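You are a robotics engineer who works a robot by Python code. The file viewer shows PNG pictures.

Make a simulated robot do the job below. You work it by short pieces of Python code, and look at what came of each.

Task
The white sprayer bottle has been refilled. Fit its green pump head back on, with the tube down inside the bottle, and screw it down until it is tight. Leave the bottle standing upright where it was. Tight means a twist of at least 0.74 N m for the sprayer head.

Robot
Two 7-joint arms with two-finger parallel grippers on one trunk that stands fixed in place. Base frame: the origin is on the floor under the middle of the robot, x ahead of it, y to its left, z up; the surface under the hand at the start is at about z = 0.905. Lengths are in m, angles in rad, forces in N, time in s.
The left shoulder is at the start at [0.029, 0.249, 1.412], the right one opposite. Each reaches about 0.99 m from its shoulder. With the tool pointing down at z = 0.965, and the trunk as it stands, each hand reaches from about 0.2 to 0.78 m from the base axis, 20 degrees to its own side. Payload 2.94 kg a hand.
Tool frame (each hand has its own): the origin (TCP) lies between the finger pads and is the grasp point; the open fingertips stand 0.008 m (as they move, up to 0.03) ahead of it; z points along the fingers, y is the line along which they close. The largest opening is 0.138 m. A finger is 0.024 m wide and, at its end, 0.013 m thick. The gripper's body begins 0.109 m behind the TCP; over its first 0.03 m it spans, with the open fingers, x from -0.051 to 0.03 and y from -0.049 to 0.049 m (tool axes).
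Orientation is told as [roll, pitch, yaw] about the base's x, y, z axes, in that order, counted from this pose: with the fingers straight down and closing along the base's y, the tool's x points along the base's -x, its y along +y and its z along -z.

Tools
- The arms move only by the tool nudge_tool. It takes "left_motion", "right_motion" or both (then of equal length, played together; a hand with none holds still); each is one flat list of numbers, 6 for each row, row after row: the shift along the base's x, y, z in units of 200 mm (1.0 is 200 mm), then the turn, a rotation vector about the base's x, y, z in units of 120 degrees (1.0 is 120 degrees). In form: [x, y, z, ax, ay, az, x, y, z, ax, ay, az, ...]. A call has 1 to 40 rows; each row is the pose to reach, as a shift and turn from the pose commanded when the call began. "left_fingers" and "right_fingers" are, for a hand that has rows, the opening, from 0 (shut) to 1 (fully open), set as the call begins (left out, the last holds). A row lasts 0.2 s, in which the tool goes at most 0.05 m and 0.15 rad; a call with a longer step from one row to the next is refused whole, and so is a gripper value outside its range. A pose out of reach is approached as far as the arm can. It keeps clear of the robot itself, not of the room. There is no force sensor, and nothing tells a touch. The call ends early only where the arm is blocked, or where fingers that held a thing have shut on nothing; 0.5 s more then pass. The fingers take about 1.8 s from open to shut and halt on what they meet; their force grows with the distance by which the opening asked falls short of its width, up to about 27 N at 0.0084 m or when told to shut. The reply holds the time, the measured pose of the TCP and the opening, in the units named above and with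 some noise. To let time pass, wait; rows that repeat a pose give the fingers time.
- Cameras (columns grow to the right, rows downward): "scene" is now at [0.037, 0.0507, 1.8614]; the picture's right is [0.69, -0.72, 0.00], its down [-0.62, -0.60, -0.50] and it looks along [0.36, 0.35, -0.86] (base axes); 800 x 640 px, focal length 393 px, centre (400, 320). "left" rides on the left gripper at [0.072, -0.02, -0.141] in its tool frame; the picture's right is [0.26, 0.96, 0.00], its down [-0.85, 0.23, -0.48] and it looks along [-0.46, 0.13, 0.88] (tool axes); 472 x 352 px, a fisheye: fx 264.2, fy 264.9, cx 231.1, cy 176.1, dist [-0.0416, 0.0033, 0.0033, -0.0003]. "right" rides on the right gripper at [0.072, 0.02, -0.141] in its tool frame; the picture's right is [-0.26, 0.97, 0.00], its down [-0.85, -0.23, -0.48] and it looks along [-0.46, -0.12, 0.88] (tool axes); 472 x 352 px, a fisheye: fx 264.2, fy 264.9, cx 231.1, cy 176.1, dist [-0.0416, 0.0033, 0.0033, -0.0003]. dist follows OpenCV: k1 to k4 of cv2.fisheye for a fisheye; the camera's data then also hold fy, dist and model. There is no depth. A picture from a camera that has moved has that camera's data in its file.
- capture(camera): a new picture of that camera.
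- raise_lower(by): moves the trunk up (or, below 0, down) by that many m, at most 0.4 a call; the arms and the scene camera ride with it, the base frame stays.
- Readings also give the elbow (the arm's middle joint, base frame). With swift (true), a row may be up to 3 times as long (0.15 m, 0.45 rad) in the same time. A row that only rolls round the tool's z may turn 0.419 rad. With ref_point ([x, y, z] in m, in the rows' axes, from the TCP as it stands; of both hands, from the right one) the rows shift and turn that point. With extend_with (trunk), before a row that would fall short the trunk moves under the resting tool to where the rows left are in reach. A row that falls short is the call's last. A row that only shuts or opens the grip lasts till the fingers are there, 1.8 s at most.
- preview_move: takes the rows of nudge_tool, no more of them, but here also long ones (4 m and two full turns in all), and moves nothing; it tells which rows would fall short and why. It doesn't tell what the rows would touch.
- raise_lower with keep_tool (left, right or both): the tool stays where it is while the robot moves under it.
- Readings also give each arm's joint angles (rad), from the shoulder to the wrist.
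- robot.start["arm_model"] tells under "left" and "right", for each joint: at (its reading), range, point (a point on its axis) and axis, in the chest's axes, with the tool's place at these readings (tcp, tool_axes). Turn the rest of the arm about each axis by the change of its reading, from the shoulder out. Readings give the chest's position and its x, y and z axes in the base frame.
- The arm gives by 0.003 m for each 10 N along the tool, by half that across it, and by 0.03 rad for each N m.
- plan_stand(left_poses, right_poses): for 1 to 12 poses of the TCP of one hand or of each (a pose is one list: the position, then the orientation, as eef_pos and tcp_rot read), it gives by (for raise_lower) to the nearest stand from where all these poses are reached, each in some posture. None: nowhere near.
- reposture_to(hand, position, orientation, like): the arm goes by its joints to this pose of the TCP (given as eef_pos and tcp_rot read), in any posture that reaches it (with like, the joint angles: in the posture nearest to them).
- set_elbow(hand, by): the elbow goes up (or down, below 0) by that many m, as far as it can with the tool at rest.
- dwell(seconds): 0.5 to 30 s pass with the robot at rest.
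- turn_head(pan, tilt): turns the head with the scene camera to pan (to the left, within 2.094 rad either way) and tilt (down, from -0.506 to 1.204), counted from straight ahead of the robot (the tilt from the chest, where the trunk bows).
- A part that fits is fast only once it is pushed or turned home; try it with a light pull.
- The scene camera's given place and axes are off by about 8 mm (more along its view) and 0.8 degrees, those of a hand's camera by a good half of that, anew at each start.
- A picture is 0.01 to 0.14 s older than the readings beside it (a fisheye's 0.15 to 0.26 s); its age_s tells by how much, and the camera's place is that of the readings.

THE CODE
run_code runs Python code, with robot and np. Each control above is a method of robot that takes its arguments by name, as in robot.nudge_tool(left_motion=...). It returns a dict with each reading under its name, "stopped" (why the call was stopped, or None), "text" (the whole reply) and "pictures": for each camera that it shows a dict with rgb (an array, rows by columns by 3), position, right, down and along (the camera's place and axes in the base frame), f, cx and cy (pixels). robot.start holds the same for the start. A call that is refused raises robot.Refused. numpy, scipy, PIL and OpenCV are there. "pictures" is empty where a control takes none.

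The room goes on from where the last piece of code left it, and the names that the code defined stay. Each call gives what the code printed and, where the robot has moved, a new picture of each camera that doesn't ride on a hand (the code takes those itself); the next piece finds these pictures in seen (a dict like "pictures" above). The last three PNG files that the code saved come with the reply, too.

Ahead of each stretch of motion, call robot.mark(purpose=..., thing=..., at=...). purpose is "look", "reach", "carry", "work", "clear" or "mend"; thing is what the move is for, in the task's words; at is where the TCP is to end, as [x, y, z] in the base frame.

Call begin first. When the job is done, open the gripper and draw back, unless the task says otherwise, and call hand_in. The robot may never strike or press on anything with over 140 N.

Request:
begin()

```text
The code runs in /workdir/runs/start0.
time_s: 0.0
left_eef_pos: [0.3746, 0.4948, 1.3281]
left_tcp_rot: [0.0, 0.0, -0.001]
left_opening: 0.1379
left_joint angles: [0.298, 2.213, -0.187, 2.117, 2.189, -1.375, 0.417]
left_elbow: [0.0248, 0.5497, 1.6353]
right_eef_pos: [0.5064, 0.0627, 1.333]
right_tcp_rot: [0.003, -0.001, 0.0]
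right_opening: 0.1381
right_joint angles: [1.895, 0.559, -1.428, 1.312, -1.189, 1.587, -2.007]
right_elbow: [0.393, -0.2659, 1.5724]
trunk travel left (down, up): [-0.581, 0.153]
chest position: [0.0026, -0.0002, 1.4109]
chest axes: [[1.0, 0.0, -0.006], [0.0, 1.0, -0.0004], [0.006, 0.0004, 1.0]]
head pan, tilt: [0.766, 1.044]
at 0 s; pictures: scene
```

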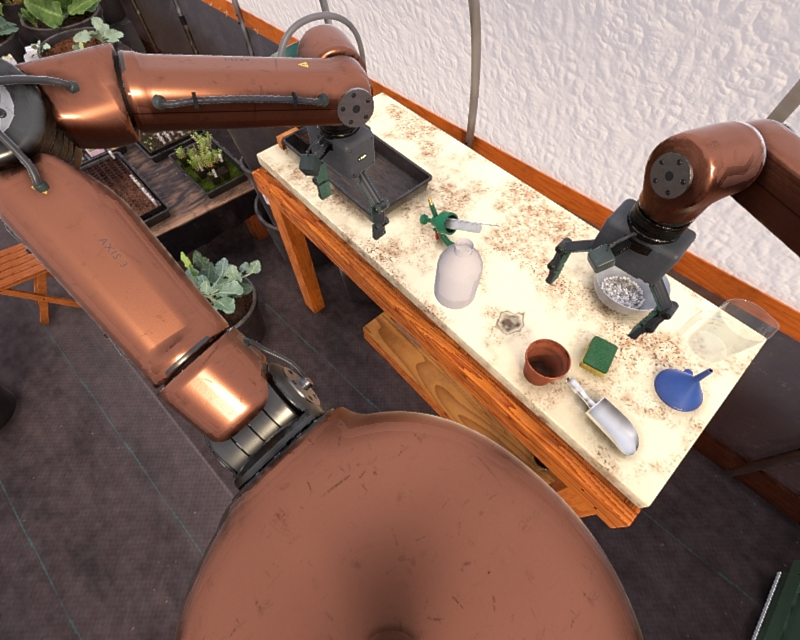

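```python
from PIL import Image
import cv2, json
print(robot.start.keys())
print(robot.start['arm_model'])
print([m for m in dir(robot) if not m.startswith('_')])
def save(rgb,name,box=None,s=1):
    im=Image.fromarray(np.asarray(rgb).astype(np.uint8))
    if box: im=im.crop(box)
    if s!=1: im=im.resize((int(im.width*s),int(im.height*s)),Image.BICUBIC)
    im.save(name)
S0=robot.start['pictures']['scene']
print({k:v for k,v in S0.items() if k!='rgb'})
save(S0['rgb'],'a.png',(390,180,550,340),6)
L0=robot.capture(camera='left')['pictures']['left']
R0=robot.capture(camera='right')['pictures']['right']
print({k:v for k,v in L0.items() if k!='rgb'})
save(L0['rgb'],'l.png',s=2);save(R0['rgb'],'r.png',s=2)
```

```text
dict_keys(['stopped', 'text', 'time_s', 'left_eef_pos', 'left_tcp_rot', 'left_opening', 'left_joint angles', 'left_elbow', 'right_eef_pos', 'right_tcp_rot', 'right_opening', 'right_joint angles', 'right_elbow', 'trunk travel left (down, up)', 'chest position', 'chest axes', 'head pan, tilt', 'pictures', 'arm_model'])
{'left': {'at': [0.29897, 2.21378, -0.18675, 2.11778, 2.18882, -1.37497, 0.41696], 'range': [[-1.15192, 2.96706], [-0.40143, 2.56563], [-2.56563, 2.56563], [0.03491, 2.51327], [-2.86234, 2.86234], [-2.00713, 2.00713], [-3.00197, 3.00197]], 'point': [[0.0197, 0.1744, 0.0002], [0.0261, 0.2481, 0.0012], [0.0149, 0.3385, 0.0669], [0.0203, 0.5501, 0.2247], [0.1333, 0.5282, 0.2219], [0.3708, 0.4944, 0.1776], [0.3711, 0.4944, 0.1226]], 'axis': [[0.0001, -0.9552, -0.2959], [0.9556, -0.0871, 0.2815], [0.0992, -0.8045, -0.5856], [0.0952, 0.5934, -0.7992], [-0.8976, 0.3984, 0.1888], [-0.406, -0.9139, -0.0019], [-0.0062, 0.0006, 1.0]], 'slides': [False, False, False, False, False, False, False], 'tcp': [0.3724, 0.4942, -0.0794], 'tool_axes': [[-1.0, 0.001, -0.0062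], [0.001, 1.0, -0.0006], [0.0062, -0.0006, -1.0]]}, 'right': {'at': [1.89455, 0.55868, -1.42803, 1.31319, -1.18857, 1.5865, -2.00678], 'range': [[-1.15192, 2.96706], [-0.40143, 2.56563], [-2.56563, 2.56563], [0.03491, 2.51327], [-2.86234, 2.86234], [-2.00713, 2.00713], [-3.00197, 3.00197]], 'point': [[0.0197, -0.1754, 0.0001], [0.0404, -0.2409, 0.0276], [0.1433, -0.2581, 0.0691], [0.3896, -0.2674, 0.1635], [0.4628, -0.1797, 0.1777], [0.5025, 0.0609, 0.1821], [0.5028, 0.061, 0.1271]], 'axis': [[-0.0001, -0.9554, 0.2952], [0.3184, -0.2798, -0.9057], [0.9164, -0.1536, 0.3696], [-0.3497, 0.1422, 0.926], [0.4217, 0.9065, 0.0201], [-0.9066, 0.4219, -0.0044], [0.0058, 0.0021, -1.0]], 'slides': [False, False, False, False, False, False, False], 'tcp': [0.504, 0.0615, -0.0748], 'tool_axes': [[-1.0, -0.0004, -0.0058], [-0.0004, 1.0, 0.0021], [0.0058, 0.0021, -1.0]]}}
['Refused', 'start']
{'position': array([0.037 , 0.0507, 1.8614]), 'right': array([ 6.934e-01, -7.206e-01,  1.000e-04]), 'down': array([-0.6229, -0.5994, -0.5028]), 'along': array([ 0.3623,  0.3486, -0.8644]), 'f': 393.3, 'cx': 400.0, 'cy': 320.0, 'age_s': 0.069}
{'position': array([0.303 , 0.4762, 1.4702]), 'right': array([-0.2611,  0.9653, -0.0018]), 'down': array([0.8482, 0.2303, 0.477 ]), 'along': array([ 0.4608,  0.123 , -0.8789]), 'f': 264.2, 'cx': 231.1, 'cy': 176.1, 'fy': 264.9, 'dist': array([-0.0416,  0.0033,  0.0033, -0.0003]), 'model': 'fisheye', 'age_s': 0.177}
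at 0 s; pictures: a.png, l.png, r.png
```

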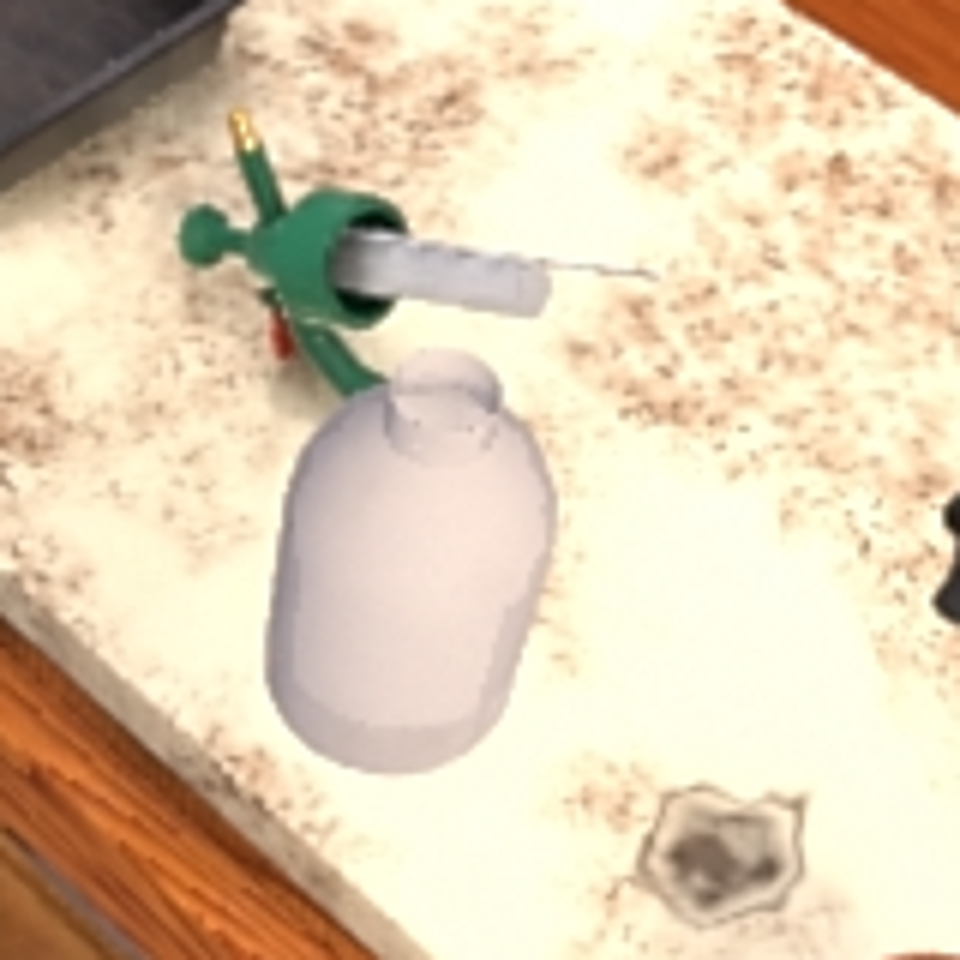

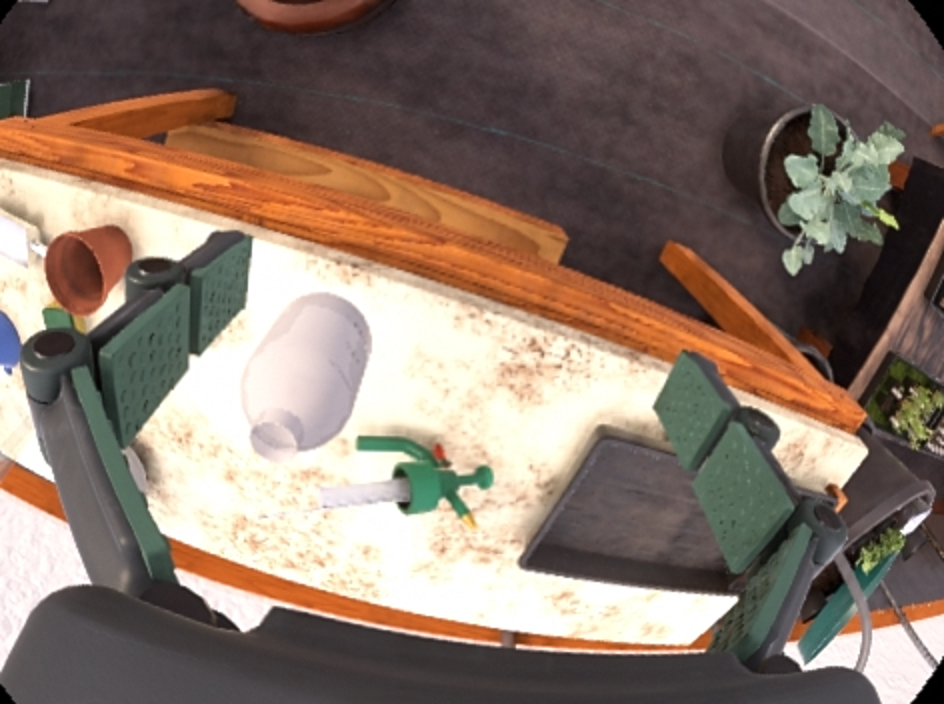

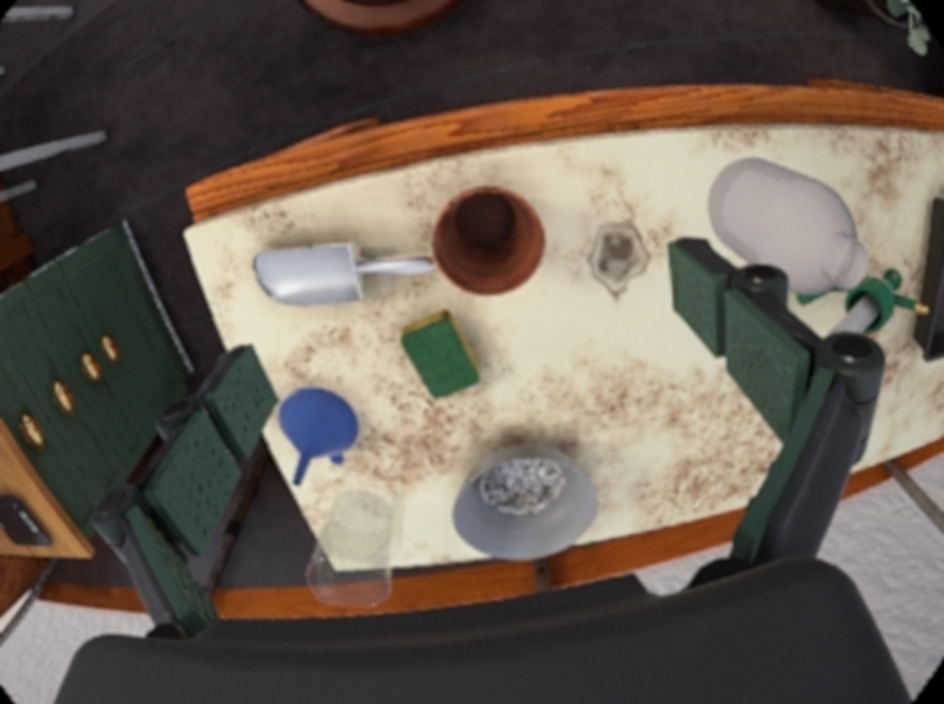

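```python
from scipy.spatial.transform import Rotation as Rot
from PIL import ImageDraw
def ray(P,u,v):
    if P.get('model')=='fisheye':
        K=np.array([[P['f'],0,P['cx']],[0,P['fy'],P['cy']],[0,0,1.]])
        x,y=cv2.fisheye.undistortPoints(np.array([[[u,v]]],float),K,np.array(P['dist'],float))[0,0]
    else:
        x=(u-P['cx'])/P['f'];y=(v-P['cy'])/P['f']
    d=np.array(P['right'])*x+np.array(P['down'])*y+np.array(P['along'])
    return np.array(P['position']),d/np.linalg.norm(d)
def proj(P,X):
    X=np.atleast_2d(X)-np.array(P['position'])
    c=np.stack([X@P['right'],X@P['down'],X@P['along']],1)
    if P.get('model')=='fisheye':
        r=np.hypot(c[:,0],c[:,1]);th=np.arctan2(r,c[:,2]);k=P['dist']
        td=th*(1+k[0]*th**2+k[1]*th**4+k[2]*th**6+k[3]*th**8)
        return np.stack([P['cx']+P['f']*td*c[:,0]/np.maximum(r,1e-9),P['cy']+P['fy']*td*c[:,1]/np.maximum(r,1e-9)],1)
    return np.stack([P['cx']+P['f']*c[:,0]/c[:,2],P['cy']+P['f']*c[:,1]/c[:,2]],1)
def onz(P,u,v,z):
    o,d=ray(P,u,v);return o+d*(z-o[2])/d[2]
def tri(obs):
    A=np.zeros((3,3));b=np.zeros(3);rs=[ray(*o) for o in obs]
    for o,d in rs:
        M=np.eye(3)-np.outer(d,d);A+=M;b+=M@o
    X=np.linalg.solve(A,b)
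    return X,[float(np.linalg.norm(np.cross(X-o,d))) for o,d in rs]
def zoom(P,name,box,s,pts=None,lines=None,grid=10,gamma=1,rgb=None):
    a=np.asarray(P['rgb'] if rgb is None else rgb).astype(float)
    a=255*(a/255)**gamma
    im=Image.fromarray(a.astype(np.uint8)).crop(box)
    im=im.resize((int(im.width*s),int(im.height*s)),Image.BICUBIC)
    d=ImageDraw.Draw(im)
    T=lambda p:((p[0]+.5-box[0])*s,(p[1]+.5-box[1])*s)
    if grid:
        for u in range((box[0]//grid+1)*grid,box[2],grid):
            x=T((u,0))[0];d.line([(x,0),(x,8)],fill=(0,0,255));d.text((x+2,8),str(u),fill=(0,0,255))
            for v in range((box[1]//grid+1)*grid,box[3],grid):
                y=T((0,v))[1];d.point([(x,y),(x+1,y),(x,y+1),(x-1,y),(x,y-1)],fill=(0,0,255))
        for v in range((box[1]//grid+1)*grid,box[3],grid):
            y=T((0,v))[1];d.line([(0,y),(8,y)],fill=(0,0,255));d.text((10,y-5),str(v),fill=(0,0,255))
    if pts is not None:
        for p in proj(P,pts):
            x,y=T(p);d.ellipse([x-2,y-2,x+2,y+2],fill=(255,0,0))
    for l in (lines or []):
        d.line([T(p) for p in proj(P,l)],fill=(255,0,255),width=1)
    im.save(name)
def avgcap(cam,n=4):
    Ps=[robot.capture(camera=cam)['pictures'][cam] for i in range(n)]
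    P=dict(Ps[-1]);P['rgb']=np.mean([p['rgb'] for p in Ps],0)
    for k in ['position','right','down','along']: P[k]=np.mean([p[k] for p in Ps],0)
    return P
np.set_printoptions(precision=4,suppress=True,linewidth=150)
S0=avgcap('scene');L0=avgcap('left');R0=avgcap('right')
zoom(S0,'a.png',(400,190,520,320),8,gamma=1.5)
zoom(L0,'l.png',(110,135,260,280),7,gamma=1.5)
zoom(R0,'r.png',(345,65,472,190),8,gamma=1.)
```

```text
at 0 s; pictures: a.png, l.png, r.png
```

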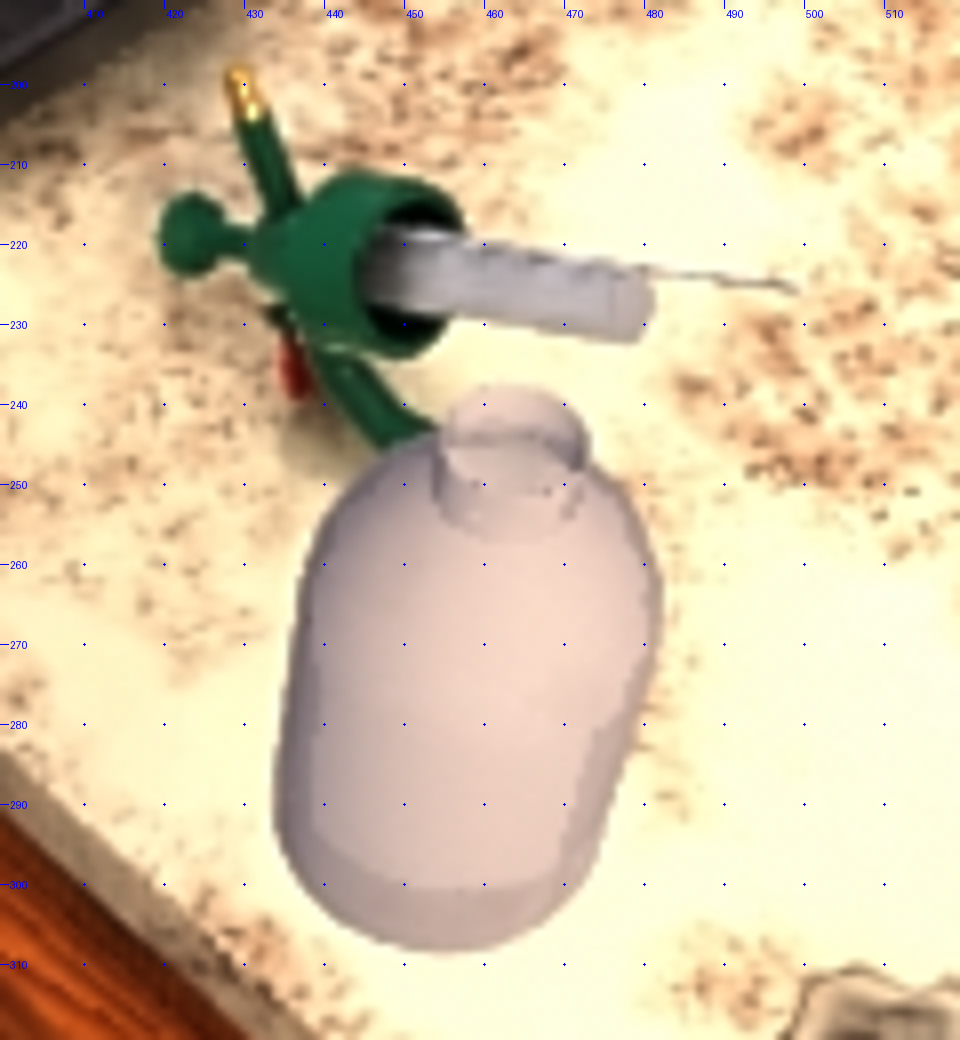

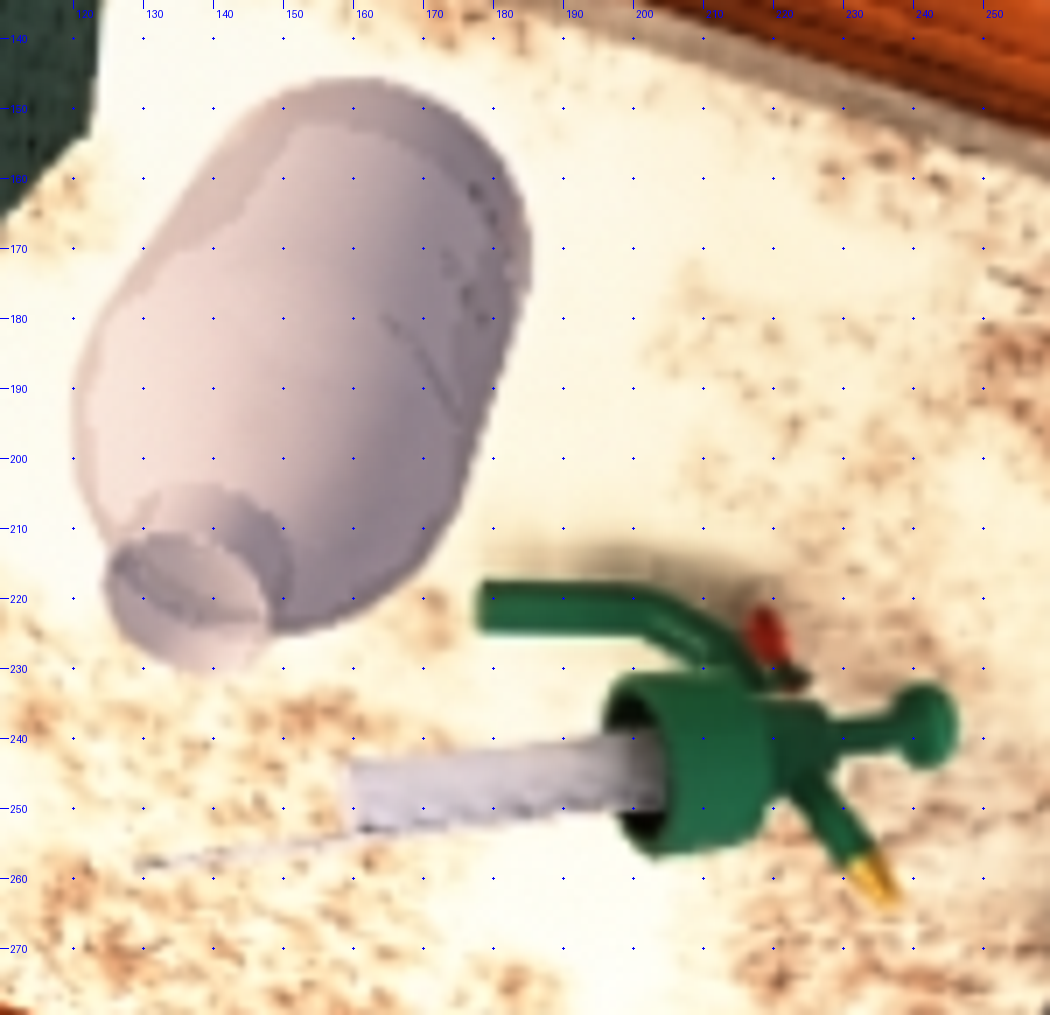

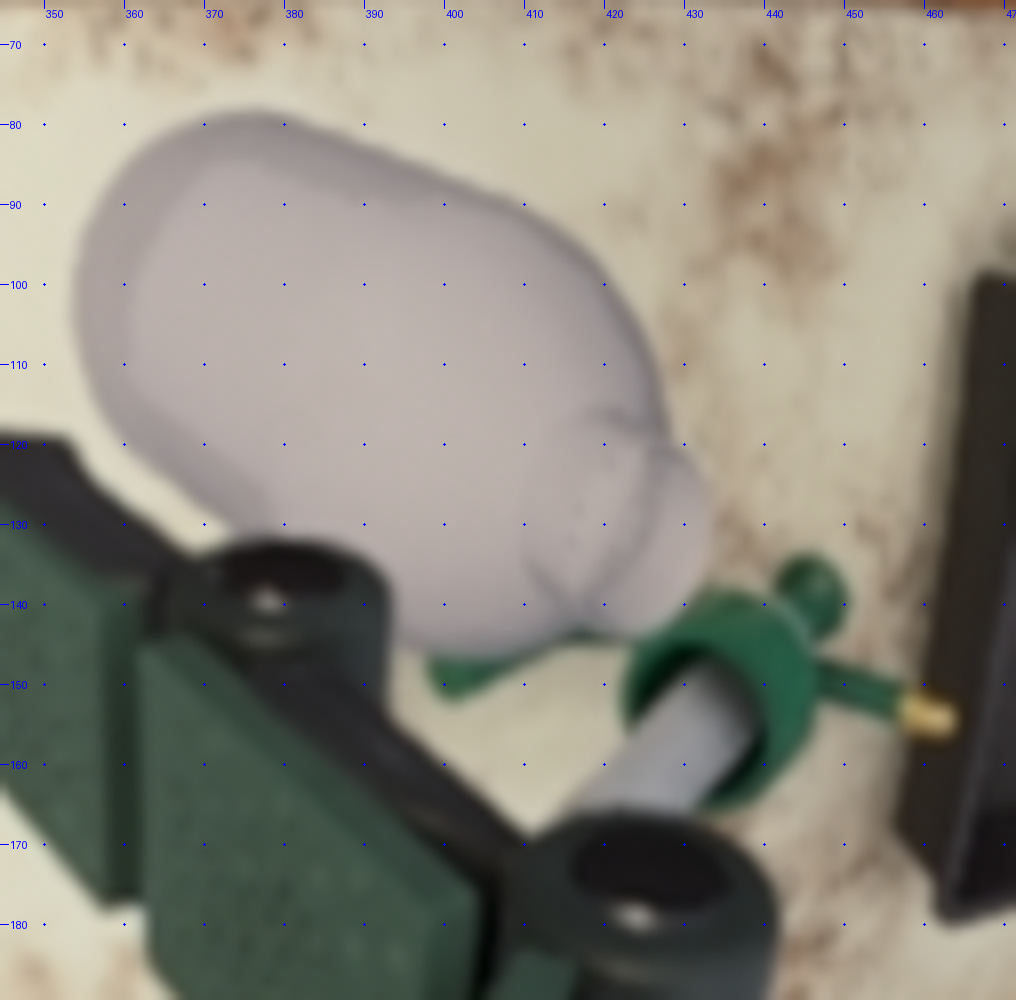

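```python
F={'knob':[(S0,423.5,218.7),(L0,241.5,238.2),(R0,446,139.2)],
'noz':[(S0,429,198),(L0,236.8,263),(R0,463,154.5)],
'nozbase':[(S0,430.8,203.8),(L0,232.8,257.3),(R0,457.5,153.0)],
'barrel':[(S0,478.5,227.3),(L0,160,248.5)],
'tube':[(S0,499,225.7),(L0,129,258)],
'capmouth':[(S0,450.8,224),(L0,200.5,244),(R0,431,154.5)],
'handle':[(L0,178,221.3),(R0,399,149)],
'red':[(S0,436.5,236),(L0,218.8,225)],
'mouth':[(S0,463.8,244.5),(L0,136.3,220.7),(R0,424.5,132.2)],
}
for k,o in F.items():
    print(k,*tri(o))
    if len(o)==3: print('    ',tri(o[:2])[0],tri(o[1:])[0],tri([o[0],o[2]])[0])
print('base',onz(S0,454.5,290,.905),onz(L0,161,168,.905),onz(R0,373,102,.905))
print('table corners',[onz(S0,*p,.905) for p in [(258,155),(382,93),(645,501),(770,335)]])
print('glass',tri([(S0,510,322),(R0,309,128)]),'pot',tri([(S0,548,358),(R0,244,120),(L0,38,135)]))
print('tray',tri([(S0,431,178),(L0,260,282)]),tri([(S0,431,178),(L0,260,282),(R0,462,179)]))
```

```text
knob [0.7497 0.6262 0.9445] [0.007028316776334645, 0.00225477698133767, 0.0050454871006541694]
     [0.7388 0.6211 0.9539] [0.7522 0.6254 0.947 ] [0.7561 0.6353 0.9335]
noz [0.7514 0.6121 1.0372] [0.006714845648728084, 0.0018803672501307518, 0.005022971788653887]
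     [0.7378 0.6062 1.048 ] [0.7546 0.6117 1.0386] [0.7571 0.6198 1.0289]
nozbase [0.751  0.6024 1.0217] [0.0073938868057683155, 0.0016830089811532617, 0.006277702137052992]
     [0.7365 0.5964 1.0329] [0.7544 0.6018 1.0234] [0.758  0.6116 1.0119]
barrel [0.7426 0.4276 1.0511] [0.0016933915259585704, 0.0016933915259588043]
tube [0.7389 0.3687 1.1046] [0.0029036468369974386, 0.0029036468369974546]
capmouth [0.7521 0.5206 0.9942] [0.007293997915937541, 0.002977015843152182, 0.004431325867011919]
     [0.7401 0.5174 1.0046] [0.7555 0.5197 0.9957] [0.7632 0.5329 0.9771]
handle [0.7545 0.452  0.9302] [0.0007526016253719985, 0.000752601625371786]
red [0.7327 0.5583 0.927 ] [0.003941733347756259, 0.0039417333477563985]
mouth [0.6203 0.3867 1.116 ] [0.00541210952705885, 0.0016688365400256882, 0.004538978186809207]
     [0.6136 0.3863 1.1207] [0.6227 0.3855 1.1172] [0.6291 0.3962 1.1022]
base [0.6227 0.3916 0.905 ] [0.6227 0.3829 0.905 ] [0.6242 0.3891 0.905 ]
table corners [array([0.5833, 1.3097, 0.905 ]), array([1.1864, 1.2625, 0.905 ]), array([ 0.48  , -0.2776,  0.905 ]), array([ 1.1096, -0.3305,  0.905 ])]
glass (array([0.6672, 0.2162, 0.8747]), [0.0016736839491535514, 0.0016736839491535453]) pot (array([0.5718, 0.0691, 0.9927]), [0.0008836156957154381, 0.0037703930723183053, 0.004626634453806628])
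tray (array([0.8787, 0.7176, 0.9733]), [0.005875615321719666, 0.005875615321719831]) (array([0.9034, 0.7301, 0.9547]), [0.010323945905713427, 0.0033984445492751783, 0.007015644668942125])
at 0 s; pictures: none, as the robot has not moved
```

```python
def ortho(P,z=.905,x0=.45,x1=1.15,y0=-.3,y1=.9,res=.0015):
    xs=np.arange(x1,x0,-res);ys=np.arange(y1,y0,-res)
    X,Y=np.meshgrid(xs,ys,indexing='ij')
    uv=proj(P,np.stack([X.ravel(),Y.ravel(),np.full(X.size,z)],1)).reshape(*X.shape,2).astype(np.float32)
    return cv2.remap(np.asarray(P['rgb']).astype(np.float32),uv[...,0],uv[...,1],cv2.INTER_CUBIC).clip(0,255),uv
oS,uS=ortho(S0);oL,uL=ortho(L0);oR,uR=ortho(R0)
save(np.vstack([oS,oL,oR]),'o.png')
R_DOWN=np.diag([-1.,1,-1])
def rpy2R(r): return Rot.from_euler('xyz',r).as_matrix()@R_DOWN
def R2rpy(R): return Rot.from_matrix(R@R_DOWN.T).as_euler('xyz')
def unit(v): v=np.array(v,float);return v/np.linalg.norm(v)
def frame(z,x):
    z=unit(z);x=np.array(x,float);x=unit(x-z*(x@z));return np.stack([x,np.cross(z,x),z],1)
up=unit([0,np.cos(np.radians(25)),-np.sin(np.radians(25))]);nz=unit([0,np.sin(np.radians(25)),np.cos(np.radians(25))])
cap=np.array([.755,.52,.996])+.022*up
for phi in [0,20,40,60]:
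    z=-nz*np.cos(np.radians(phi))+np.array([1,0,0])*np.sin(np.radians(phi))
    for sg in [1,-1]:
        R=frame(z,sg*up)
        try:
            r=robot.plan_stand(left_poses=[list(cap)+list(R2rpy(R))]);print(phi,sg,r['text'])
        except Exception as e: print(phi,sg,e)
for az in [30,45,60]:
  for el in [0,20,35]:
    a,e=np.radians([az,el]);z=[np.cos(a)*np.cos(e),np.sin(a)*np.cos(e),-np.sin(e)]
    R=frame(z,[0,0,1])
    print(az,el,robot.plan_stand(right_poses=[[.623,.386,.97]+list(R2rpy(R))])['text'])
```

```text
0 1 by: None
0 -1 by: None
20 1 by: None
20 -1 by: None
40 1 by: -0.4
40 -1 by: -0.4
60 1 by: -0.3
60 -1 by: -0.3
solution.py:74: UserWarning: Gimbal lock detected. Setting third angle to zero since it is not possible to uniquely determine all angles.
30 0 by: -0.4
30 20 by: -0.4
30 35 by: -0.4
45 0 by: -0.3
45 20 by: -0.3
45 35 by: -0.4
60 0 by: -0.3
60 20 by: -0.3
60 35 by: -0.4
at 0 s; pictures: scene, o.png
```

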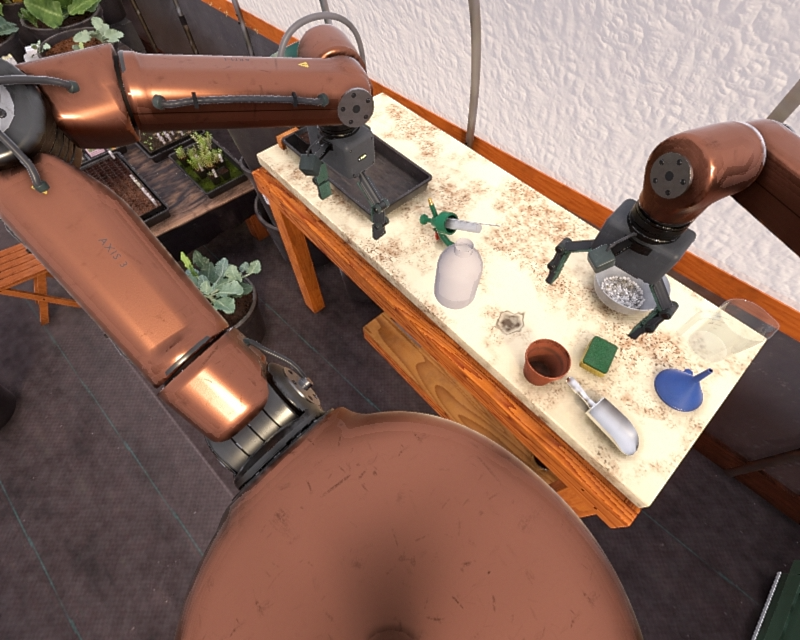

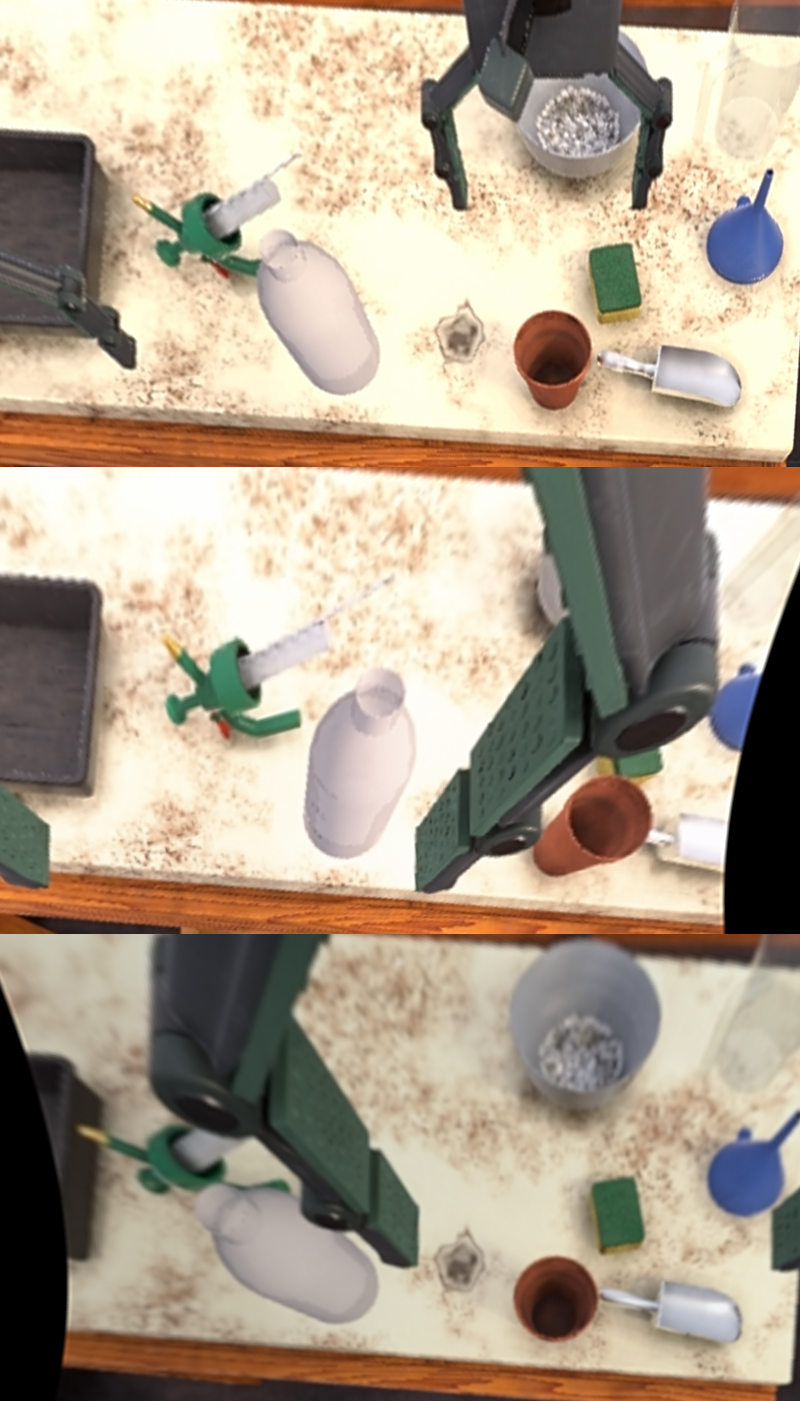

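```python
import time,warnings
warnings.filterwarnings('ignore')
from scipy.optimize import least_squares
AM={h:{k:np.array(v,float) for k,v in robot.start['arm_model'][h].items()} for h in ['left','right']}
def rotm(a,t):
    a=a/np.linalg.norm(a);K=np.array([[0,-a[2],a[1]],[a[2],0,-a[0]],[-a[1],a[0],0]]);return np.eye(3)+np.sin(t)*K+(1-np.cos(t))*K@K
def fk(h,q,chest):
    m=AM[h];R=np.eye(3);t=np.zeros(3);pts=[];axs=[]
    for i in range(7):
        pts.append(R@m['point'][i]+t);axs.append(R@m['axis'][i])
        Ri=rotm(m['axis'][i],q[i]-m['at'][i]);ti=m['point'][i]-Ri@m['point'][i]
        t=R@ti+t;R=R@Ri
    cp,cR=chest
    return cR@(R@m['tcp']+t)+cp,cR@R@m['tool_axes'].T,np.array(pts)@cR.T+cp,np.array(axs)@cR.T
def chest_of(r): return np.array(r['chest position']),np.array(r['chest axes']).T
ch0=chest_of(robot.start)
p,R,pts,axs=fk('left',robot.start['left_joint angles'],ch0);print(p,R,pts)
print(np.linalg.norm(pts[3]-pts[1]),np.linalg.norm(pts[5]-pts[3]),np.linalg.norm(p-pts[5]))
for q4 in [0.035,.1,.2,.3,.4,.5,.7,1]:
    q=np.array(robot.start['left_joint angles']);q[3]=q4;pts=fk('left',q,ch0)[2];print(q4,np.linalg.norm(pts[5]-pts[1]))
t=time.time()
for z in [1.5,1.35,1.2,1.05,.9,.75]:
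    row=[]
    for x in np.arange(.9,1.26,.04):
        R=frame([1,0,-.02],[0,0,1])
        row.append(robot.plan_stand(left_poses=[[x,.25,z]+list(R2rpy(R))])['by'])
    print(z,row,time.time()-t)
    if time.time()-t>60: break
```

```text
[0.3745 0.4941 1.3286] [[-1.      0.0001 -0.0006]
 [ 0.0001  1.     -0.002 ]
 [ 0.0006 -0.002  -1.    ]] [[0.0223 0.1742 1.4109]
 [0.0287 0.2479 1.4118]
 [0.0179 0.3384 1.4775]
 [0.0244 0.5502 1.635 ]
 [0.1374 0.5284 1.6315]
 [0.3747 0.4947 1.5856]
 [0.3746 0.4946 1.5306]]
0.3757548422337991 0.3580155407281586 0.2570097049042555
0.035 0.7250432951421023
0.1 0.7280961029214238
0.2 0.731295574386042
0.3 0.7326735282166587
0.4 0.7322264837368583
0.5 0.729955567952594
0.7 0.7199696439884268
1 0.6916037435752639
1.5 [0.0, 0.0, 0.1, None, None, None, None, None, None] 1.095733404159546
1.35 [-0.1, -0.1, -0.1, None, None, None, None, None, None] 2.194640874862671
1.2 [-0.2, -0.4, -0.4, -0.4, None, None, None, None, None] 3.28499436378479
1.05 [-0.3, -0.4, -0.5, -0.5, -0.5, None, None, None, None] 4.641820192337036
0.9 [-0.4, -0.4, -0.5, -0.5, -0.5, -0.5, None, None, None] 5.743000507354736
0.75 [-0.4, -0.5, -0.5, -0.5, -0.5, None, None, None, None] 7.059669494628906
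at 0 s; pictures: scene
```

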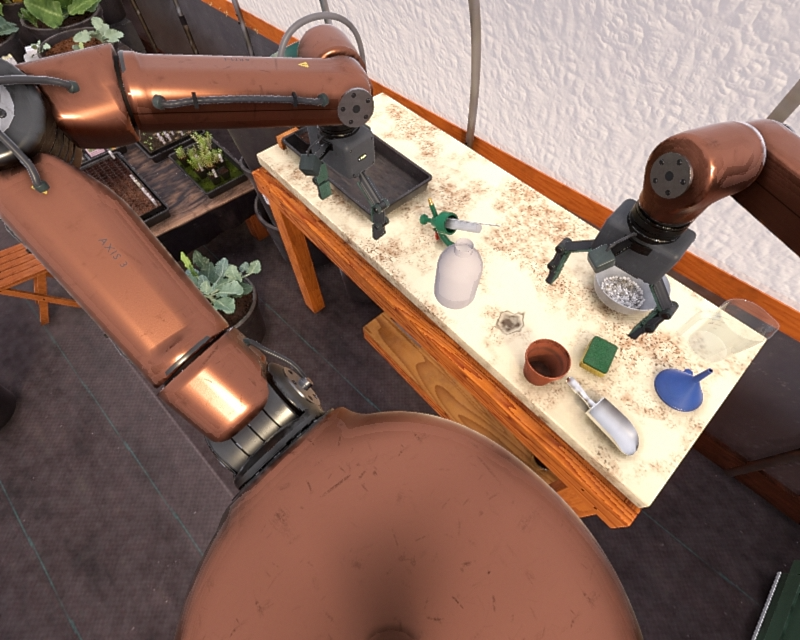

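```python
def onplane(P,u,v,p0,n):
    o,d=ray(P,u,v);return o+d*((np.array(p0)-o)@n)/(d@n)
p0=np.array([.754,0,0]);n=np.array([1.,0,0])
g=lambda u,v:onplane(L0,u,v,p0,n)
kn=g(241.5,238.2);be=g(160,248.5);cm=g(200.3,244)
up=unit(kn-be);nz=np.cross(n,up);print(kn,be,cm,up,nz)
for k,uv in dict(knob=(241.5,238.2),knobtop=(246,237.6),noz=(236.8,263),nozroot=(224.5,247),tube=(129,258),tube2=(160,254),be=(160,248.5),hend=(178,221.3),hbend=(201,221.8),h3=(208,225),h4=(213,228.5),h5=(217,232),red=(218.8,225),dk=(223,231.5),capA=(199,230.8),capB=(203.5,257),capC=(216,254.5)).items():
    X=g(*uv)-cm;print(k,round(X@up,4),round(X@nz,4))
def circ(c,r,ax=[0,0,1],n=48):
    ax=unit(ax);a=unit(np.cross(ax,[1,.1,.2]));b=np.cross(ax,a);t=np.linspace(0,2*np.pi,n+1)
    return np.array(c)+r*(np.outer(np.cos(t),a)+np.outer(np.sin(t),b))
B=np.array([.6227,.3855,0])
ls=[circ(B+[0,0,z],r) for z,r in [(.91,.054),(1.04,.054),(1.097,.022),(1.117,.022)]]
zoom(L0,'l.png',(110,135,260,280),6,gamma=1.5,lines=ls)
zoom(R0,'r.png',(345,65,472,190),6,gamma=1.,lines=ls)
P6=lambda p,R:list(p)+list(R2rpy(R))
def azel(az,el):
    a,e=np.radians([az,el]);return np.array([np.cos(a)*np.cos(e),np.sin(a)*np.cos(e),-np.sin(e)])
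for phi in [30,35,40,45,50]:
    z=-nz*np.cos(np.radians(phi))+n*np.sin(np.radians(phi))
    lp=[P6(cm+.018*up-.008*z,frame(z,up)),P6([.623,.386,1.35],frame(azel(-15,1),[0,0,1])),P6([.623,.386,1.12],frame(azel(-15,1),[0,0,1])),P6([.623,.386,1.12],R_DOWN),P6([.623,.386,1.2],R_DOWN)]
    rp=[P6([.623,.386,.975],frame(azel(50,5),[0,0,1]))]*5
    print(phi,robot.plan_stand(left_poses=lp[:1])['by'],robot.plan_stand(left_poses=lp,right_poses=rp)['by'])
```

```text
[0.754  0.626  0.9424] [0.754  0.4268 1.0426] [0.754  0.5189 0.9963] [ 0.      0.8933 -0.4494] [-0.      0.4494  0.8933]
knob 0.1198 -0.0001
knobtop 0.134 0.0003
noz 0.0644 0.0779
nozroot 0.0579 0.0211
tube -0.1811 0.0202
tube2 -0.1076 0.0169
be -0.1031 -0.0001
hend -0.03 -0.0897
hbend 0.0333 -0.0802
h3 0.048 -0.065
h4 0.0564 -0.0496
h5 0.0619 -0.0347
red 0.079 -0.0606
dk 0.0795 -0.0339
capA 0.0144 -0.0465
capB -0.0085 0.0425
capC 0.0252 0.0408
30 -0.4 -0.3
35 -0.4 -0.3
40 -0.4 -0.3
45 -0.4 -0.3
50 -0.4 -0.3
at 0 s; pictures: scene, l.png, r.png
```

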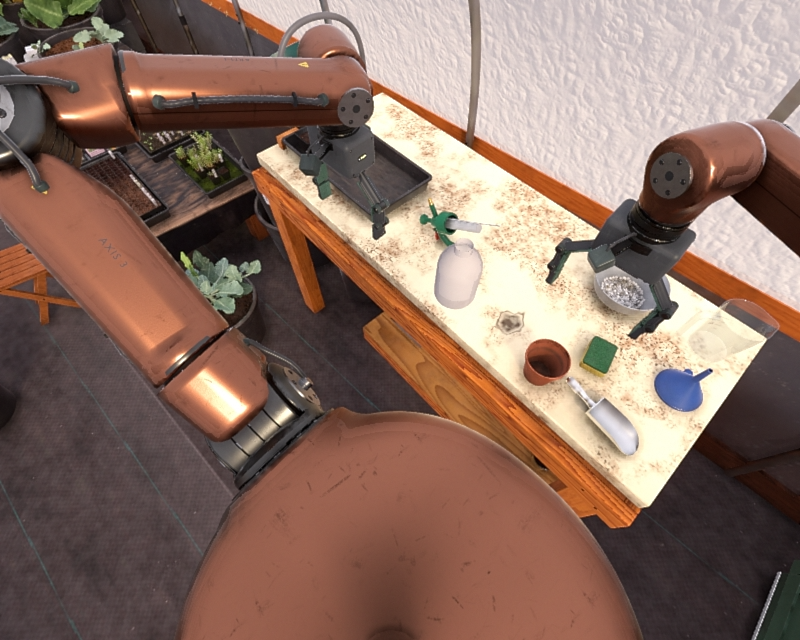

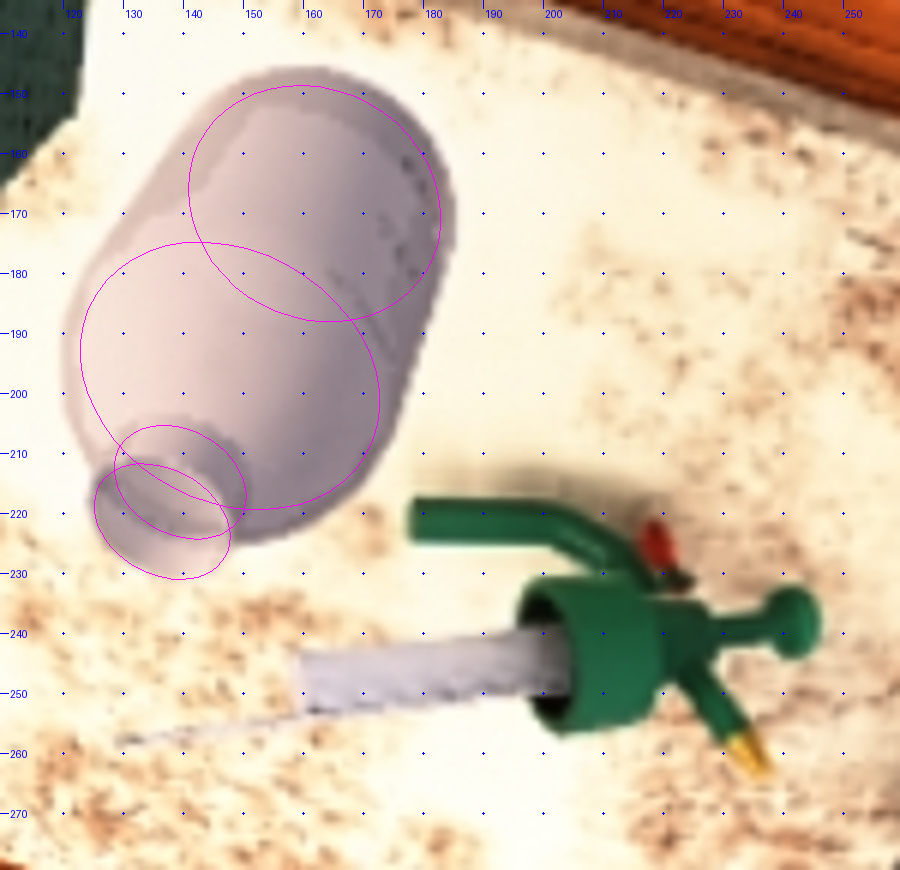

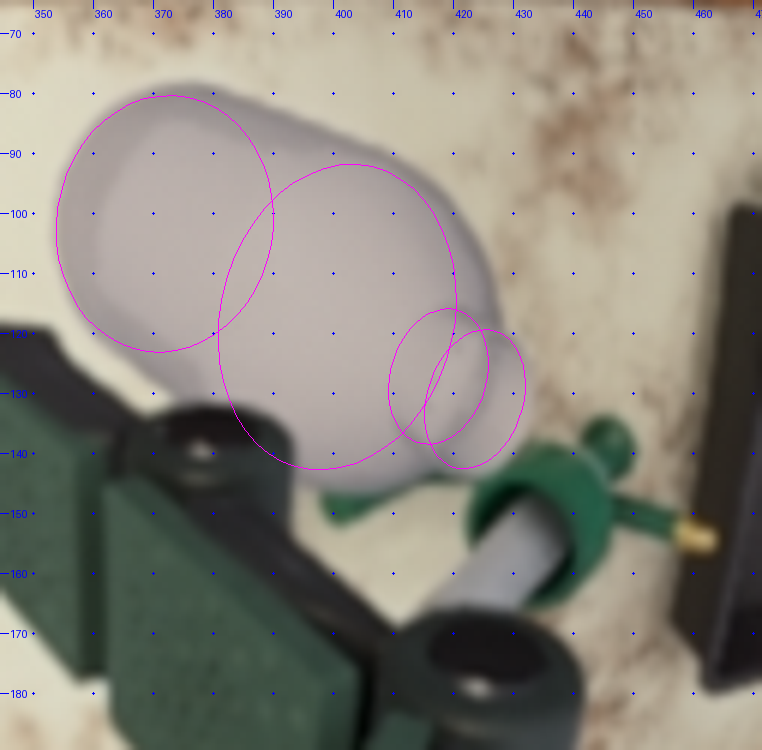

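```python
def ik(h,q,p,R,chest,it=30):
    q=np.array(q,float);lo,hi=AM[h]['range'].T
    for i in range(it):
        pc,Rc,pts,axs=fk(h,q,chest)
        e=np.r_[p-pc,.3*Rot.from_matrix(R@Rc.T).as_rotvec()]
        if np.linalg.norm(e)<1e-5:break
        J=np.vstack([np.cross(axs,pc-pts).T,.3*axs.T])
        q=np.clip(q+J.T@np.linalg.solve(J@J.T+1e-5*np.eye(6),e),lo+.01,hi-.01)
    return q,np.linalg.norm(e)
def ease(n,ramp=.3):
    t=(np.arange(n)+.5)/n;v=np.minimum(1,np.minimum(t,1-t)/ramp+.15);s=np.cumsum(v);return s/s[-1]
def slerp(R0_,R1_,s,long=False):
    rv=Rot.from_matrix(R1_@R0_.T).as_rotvec()
    if long: rv=rv*(1-2*np.pi/np.linalg.norm(rv))
    return Rot.from_rotvec(rv*s).as_matrix()@R0_
def line(A,Bp,n,long=False): return [(A[0]+(np.array(Bp[0])-A[0])*s,slerp(A[1],Bp[1],s,long)) for s in ease(n)]
CMD={h:(np.array(robot.start[h+'_eef_pos']),rpy2R(robot.start[h+'_tcp_rot'])) for h in ['left','right']}
def rows(h,path):
    p0,R0_=CMD[h];out=[];prev=np.zeros(3)
    for p,R in path:
        rv=Rot.from_matrix(R@R0_.T).as_rotvec();a=np.linalg.norm(rv)
        if a>1e-6:
            c=[rv*(1+k*2*np.pi/a) for k in (-1,0,1)];rv=min(c,key=lambda x:np.linalg.norm(x-prev))
        prev=rv;out+=list((p-p0)/.2)+list(rv/np.radians(120))
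    return [float(x) for x in out]
def steps(h,path):
    P=[CMD[h]]+list(path)
    return max(np.linalg.norm(a[0]-b[0]) for a,b in zip(P,P[1:])),max(Rot.from_matrix(a[1]@b[1].T).magnitude() for a,b in zip(P,P[1:]))
def sim(h,q,path,chest,every=4):
    for i,(p,R) in enumerate(path):
        q,e=ik(h,q,p,R,chest)
        if (every and i%every==0) or i==len(path)-1 or e>1e-3: print(h,i,q.round(2),round(e,4),fk(h,q,chest)[2][3].round(3))
    return q
def pose(r,h): return np.array(r[h+'_eef_pos']),rpy2R(r[h+'_tcp_rot'])
phi=np.radians(50);zg=-nz*np.cos(phi)+n*np.sin(phi);pg=cm+.018*up-.006*zg
Rr=frame(azel(40,5),[0,0,1]);pr=np.array([.6227,.3865,.978])
ch1=(np.array([.04,0,1.06]),Rot.from_euler('y',.1).as_matrix())
for sg in [-1,1]:
    print('sg',sg)
    Rg=frame(zg,sg*up)
    pl=line(CMD['left'],(pg-.13*zg+[0,0,.35],Rg),20)
    q=sim('left',robot.start['left_joint angles'],pl,ch0,0);print(steps('left',pl))
    print(robot.preview_move(left_motion=rows('left',pl))['text'])
    q=sim('left',q,line((pg-.13*zg,Rg),(pg,Rg),5),ch1,0)
    Ru=frame(azel(-30,0),[0,0,sg])
    q=sim('left',q,line((pg,Rg),([.623,.386,1.34],Ru),20),ch1,0)
    q=sim('left',q,line((np.array([.623,.386,1.34]),Ru),([.623,.386,1.12],Ru),10),ch1,0)
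    Rt=frame([0,0,-1],sg*azel(-30,0))
    q=sim('left',q,line((np.array([.623,.386,1.12]),Ru),([.623,.386,1.2],Rt),10),ch1,0)
for lg in [False,True]:
    prr=line(CMD['right'],(pr-.14*Rr[:,2]+[0,0,.36],Rr),32,lg)
    sim('right',robot.start['right_joint angles'],prr,ch0);print(steps('right',prr))
    print(robot.preview_move(right_motion=rows('right',prr))['text'])
```

```text
sg -1
left 19 [-0.58  2.25  0.41  1.36  2.85 -0.65  1.36] 0.0 [0.119 0.542 1.621]
(np.float64(0.019132606111522732), 0.125542997673003)
every row is in reach
left 4 [-0.92  2.33  0.75  1.28  2.85 -0.51  1.34] 0.0 [0.221 0.53  1.238]
left 19 [ 1.23  2.01 -0.61  1.98  2.21 -0.33 -0.06] 0.0 [0.073 0.59  1.216]
left 9 [ 2.38  2.09 -2.16  2.13  2.85 -0.09 -1.07] 0.0 [0.06  0.607 1.155]
left 7 [ 1.88  1.31 -0.98  1.39  1.86 -2.    0.12] 0.0021 [0.306 0.504 1.232]
left 8 [ 2.11  1.25 -1.35  1.25  1.97 -2.    0.04] 0.0039 [0.307 0.472 1.277]
left 9 [ 2.22  1.19 -1.54  1.17  2.04 -2.   -0.02] 0.0027 [0.308 0.451 1.299]
sg 1
left 19 [ 0.6   1.66 -0.27  1.58  1.9  -0.93 -1.22] 0.0 [0.109 0.611 1.47 ]
(np.float64(0.019132606111522732), 0.10281729359452542)
every row is in reach
left 4 [ 0.74  1.46 -0.33  1.56  1.65 -0.89 -1.13] 0.0 [0.203 0.6   1.057]
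left 19 [ 0.69  2.14 -0.45  1.89  0.52  0.29 -1.53] 0.0 [0.059 0.569 1.254]
left 6 [ 1.87  2.07 -1.7   2.25  1.7   0.07 -2.99] 0.0033 [0.052 0.601 1.181]
left 7 [ 1.59  2.06 -1.51  2.27  1.75  0.17 -2.99] 0.0219 [0.054 0.598 1.192]
left 8 [ 1.38  2.06 -1.36  2.28  1.77  0.24 -2.99] 0.0286 [0.058 0.596 1.2  ]
left 9 [ 1.2   2.06 -1.21  2.28  1.78  0.29 -2.99] 0.0293 [0.061 0.594 1.207]
left 0 [ 1.17  2.07 -1.15  2.27  1.72  0.2  -2.99] 0.0043 [0.058 0.592 1.211]
left 6 [-0.36  2.56  0.33  1.13 -0.4   1.36 -0.62] 0.0057 [0.195 0.454 1.34 ]
left 7 [-0.63  2.56  0.7   0.82 -0.64  1.69 -0.57] 0.0425 [0.241 0.455 1.309]
left 8 [-0.79  2.56  0.97  0.6  -0.85  1.9  -0.59] 0.0911 [0.263 0.458 1.288]
left 9 [-0.86  2.56  1.13  0.5  -1.    2.   -0.61] 0.1202 [0.271 0.459 1.278]
right 0 [ 1.89  0.56 -1.42  1.31 -1.18  1.58 -1.99] 0.0 [ 0.394 -0.268  1.571]
right 4 [ 1.85  0.58 -1.39  1.32 -1.14  1.49 -1.87] 0.0 [ 0.397 -0.281  1.558]
right 8 [ 1.75  0.63 -1.33  1.38 -1.09  1.29 -1.63] 0.0 [ 0.401 -0.309  1.531]
right 12 [ 1.65  0.69 -1.29  1.52 -1.11  0.98 -1.31] 0.0 [ 0.4   -0.34   1.502]
right 16 [ 1.62  0.72 -1.34  1.67 -1.27  0.59 -0.85] 0.0 [ 0.398 -0.355  1.492]
right 20 [ 1.74  0.68 -1.42  1.82 -2.14  0.39  0.41] 0.0 [ 0.398 -0.329  1.527]
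right 24 [ 1.39  0.45 -1.06  1.93 -2.73  0.89  0.86] 0.0 [ 0.415 -0.286  1.384]
right 26 [ 1.32  0.33 -1.01  1.94 -2.85  1.04  0.98] 0.022 [ 0.41  -0.254  1.346]
right 27 [ 1.39  0.32 -1.08  1.94 -2.85  1.09  1.14] 0.0452 [ 0.415 -0.242  1.368]
right 28 [ 1.58  0.34 -1.25  1.93 -2.85  1.14  1.44] 0.0532 [ 0.419 -0.224  1.438]
right 29 [ 1.84  0.32 -1.46  1.91 -2.85  1.18  1.78] 0.0432 [ 0.405 -0.188  1.525]
right 30 [ 2.04  0.27 -1.63  1.89 -2.85  1.19  2.05] 0.0256 [ 0.377 -0.148  1.585]
right 31 [ 2.15  0.22 -1.71  1.87 -2.85  1.19  2.19] 0.0121 [ 0.355 -0.123  1.612]
(np.float64(0.009373953389918812), 0.10492155716373355)
every row is in reach
right 0 [ 1.9   0.54 -1.43  1.3  -1.2   1.6  -2.02] 0.0 [ 0.393 -0.26   1.574]
right 4 [ 1.99  0.41 -1.48  1.21 -1.26  1.69 -2.18] 0.0 [ 0.386 -0.205  1.589]
right 8 [ 2.12  0.19 -1.58  1.11 -1.41  1.78 -2.49] 0.0 [ 0.357 -0.115  1.604]
right 12 [ 2.25  0.01 -1.67  1.13 -1.61  1.78 -2.8 ] 0.0 [ 0.314 -0.044  1.611]
right 16 [ 2.42 -0.1  -1.81  1.28 -1.74  1.63 -2.99] 0.0117 [0.263 0.002 1.628]
right 17 [ 2.53 -0.15 -1.91  1.32 -1.7   1.51 -2.99] 0.0211 [0.231 0.019 1.64 ]
right 18 [ 2.65 -0.2  -2.    1.37 -1.66  1.37 -2.99] 0.028 [0.194 0.038 1.648]
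right 19 [ 2.77 -0.26 -2.07  1.42 -1.63  1.23 -2.99] 0.032 [0.156 0.057 1.649]
right 20 [ 2.89 -0.32 -2.14  1.46 -1.63  1.09 -2.99] 0.0314 [0.116 0.074 1.643]
right 21 [ 2.96 -0.37 -2.17  1.51 -1.69  1.   -2.99] 0.0275 [0.096 0.084 1.635]
right 22 [ 2.96 -0.37 -2.16  1.56 -1.83  0.98 -2.99] 0.0248 [0.096 0.085 1.633]
right 23 [ 2.96 -0.37 -2.16  1.62 -1.98  0.97 -2.99] 0.0211 [0.096 0.085 1.633]
right 24 [ 2.96 -0.37 -2.17  1.66 -2.13  0.97 -2.99] 0.0159 [0.096 0.084 1.634]
right 25 [ 2.96 -0.36 -2.18  1.7  -2.26  0.97 -2.99] 0.0101 [0.097 0.083 1.636]
right 26 [ 2.96 -0.36 -2.19  1.74 -2.38  0.96 -2.99] 0.0046 [0.097 0.082 1.638]
right 28 [ 2.96 -0.35 -2.23  1.78 -2.56  0.96 -2.98] 0.0 [0.099 0.08  1.641]
right 31 [ 2.95 -0.34 -2.26  1.81 -2.72  0.95 -2.97] 0.0 [0.103 0.078 1.643]
(np.float64(0.009373953389918812), 0.14573743115460225)
right hand would fall short: row 18, 19, 20, 21, 22, 23, 24, 25, 26, 27, 28, 29 (row 18: joint 7 at its end (1 is at the shoulder); short by 0.009 m and 0.122 rad; another posture of the arm reaches the last pose; with extend_with the robot looks for a place from which the rows are in reach)
at 0 s; pictures: scene
```

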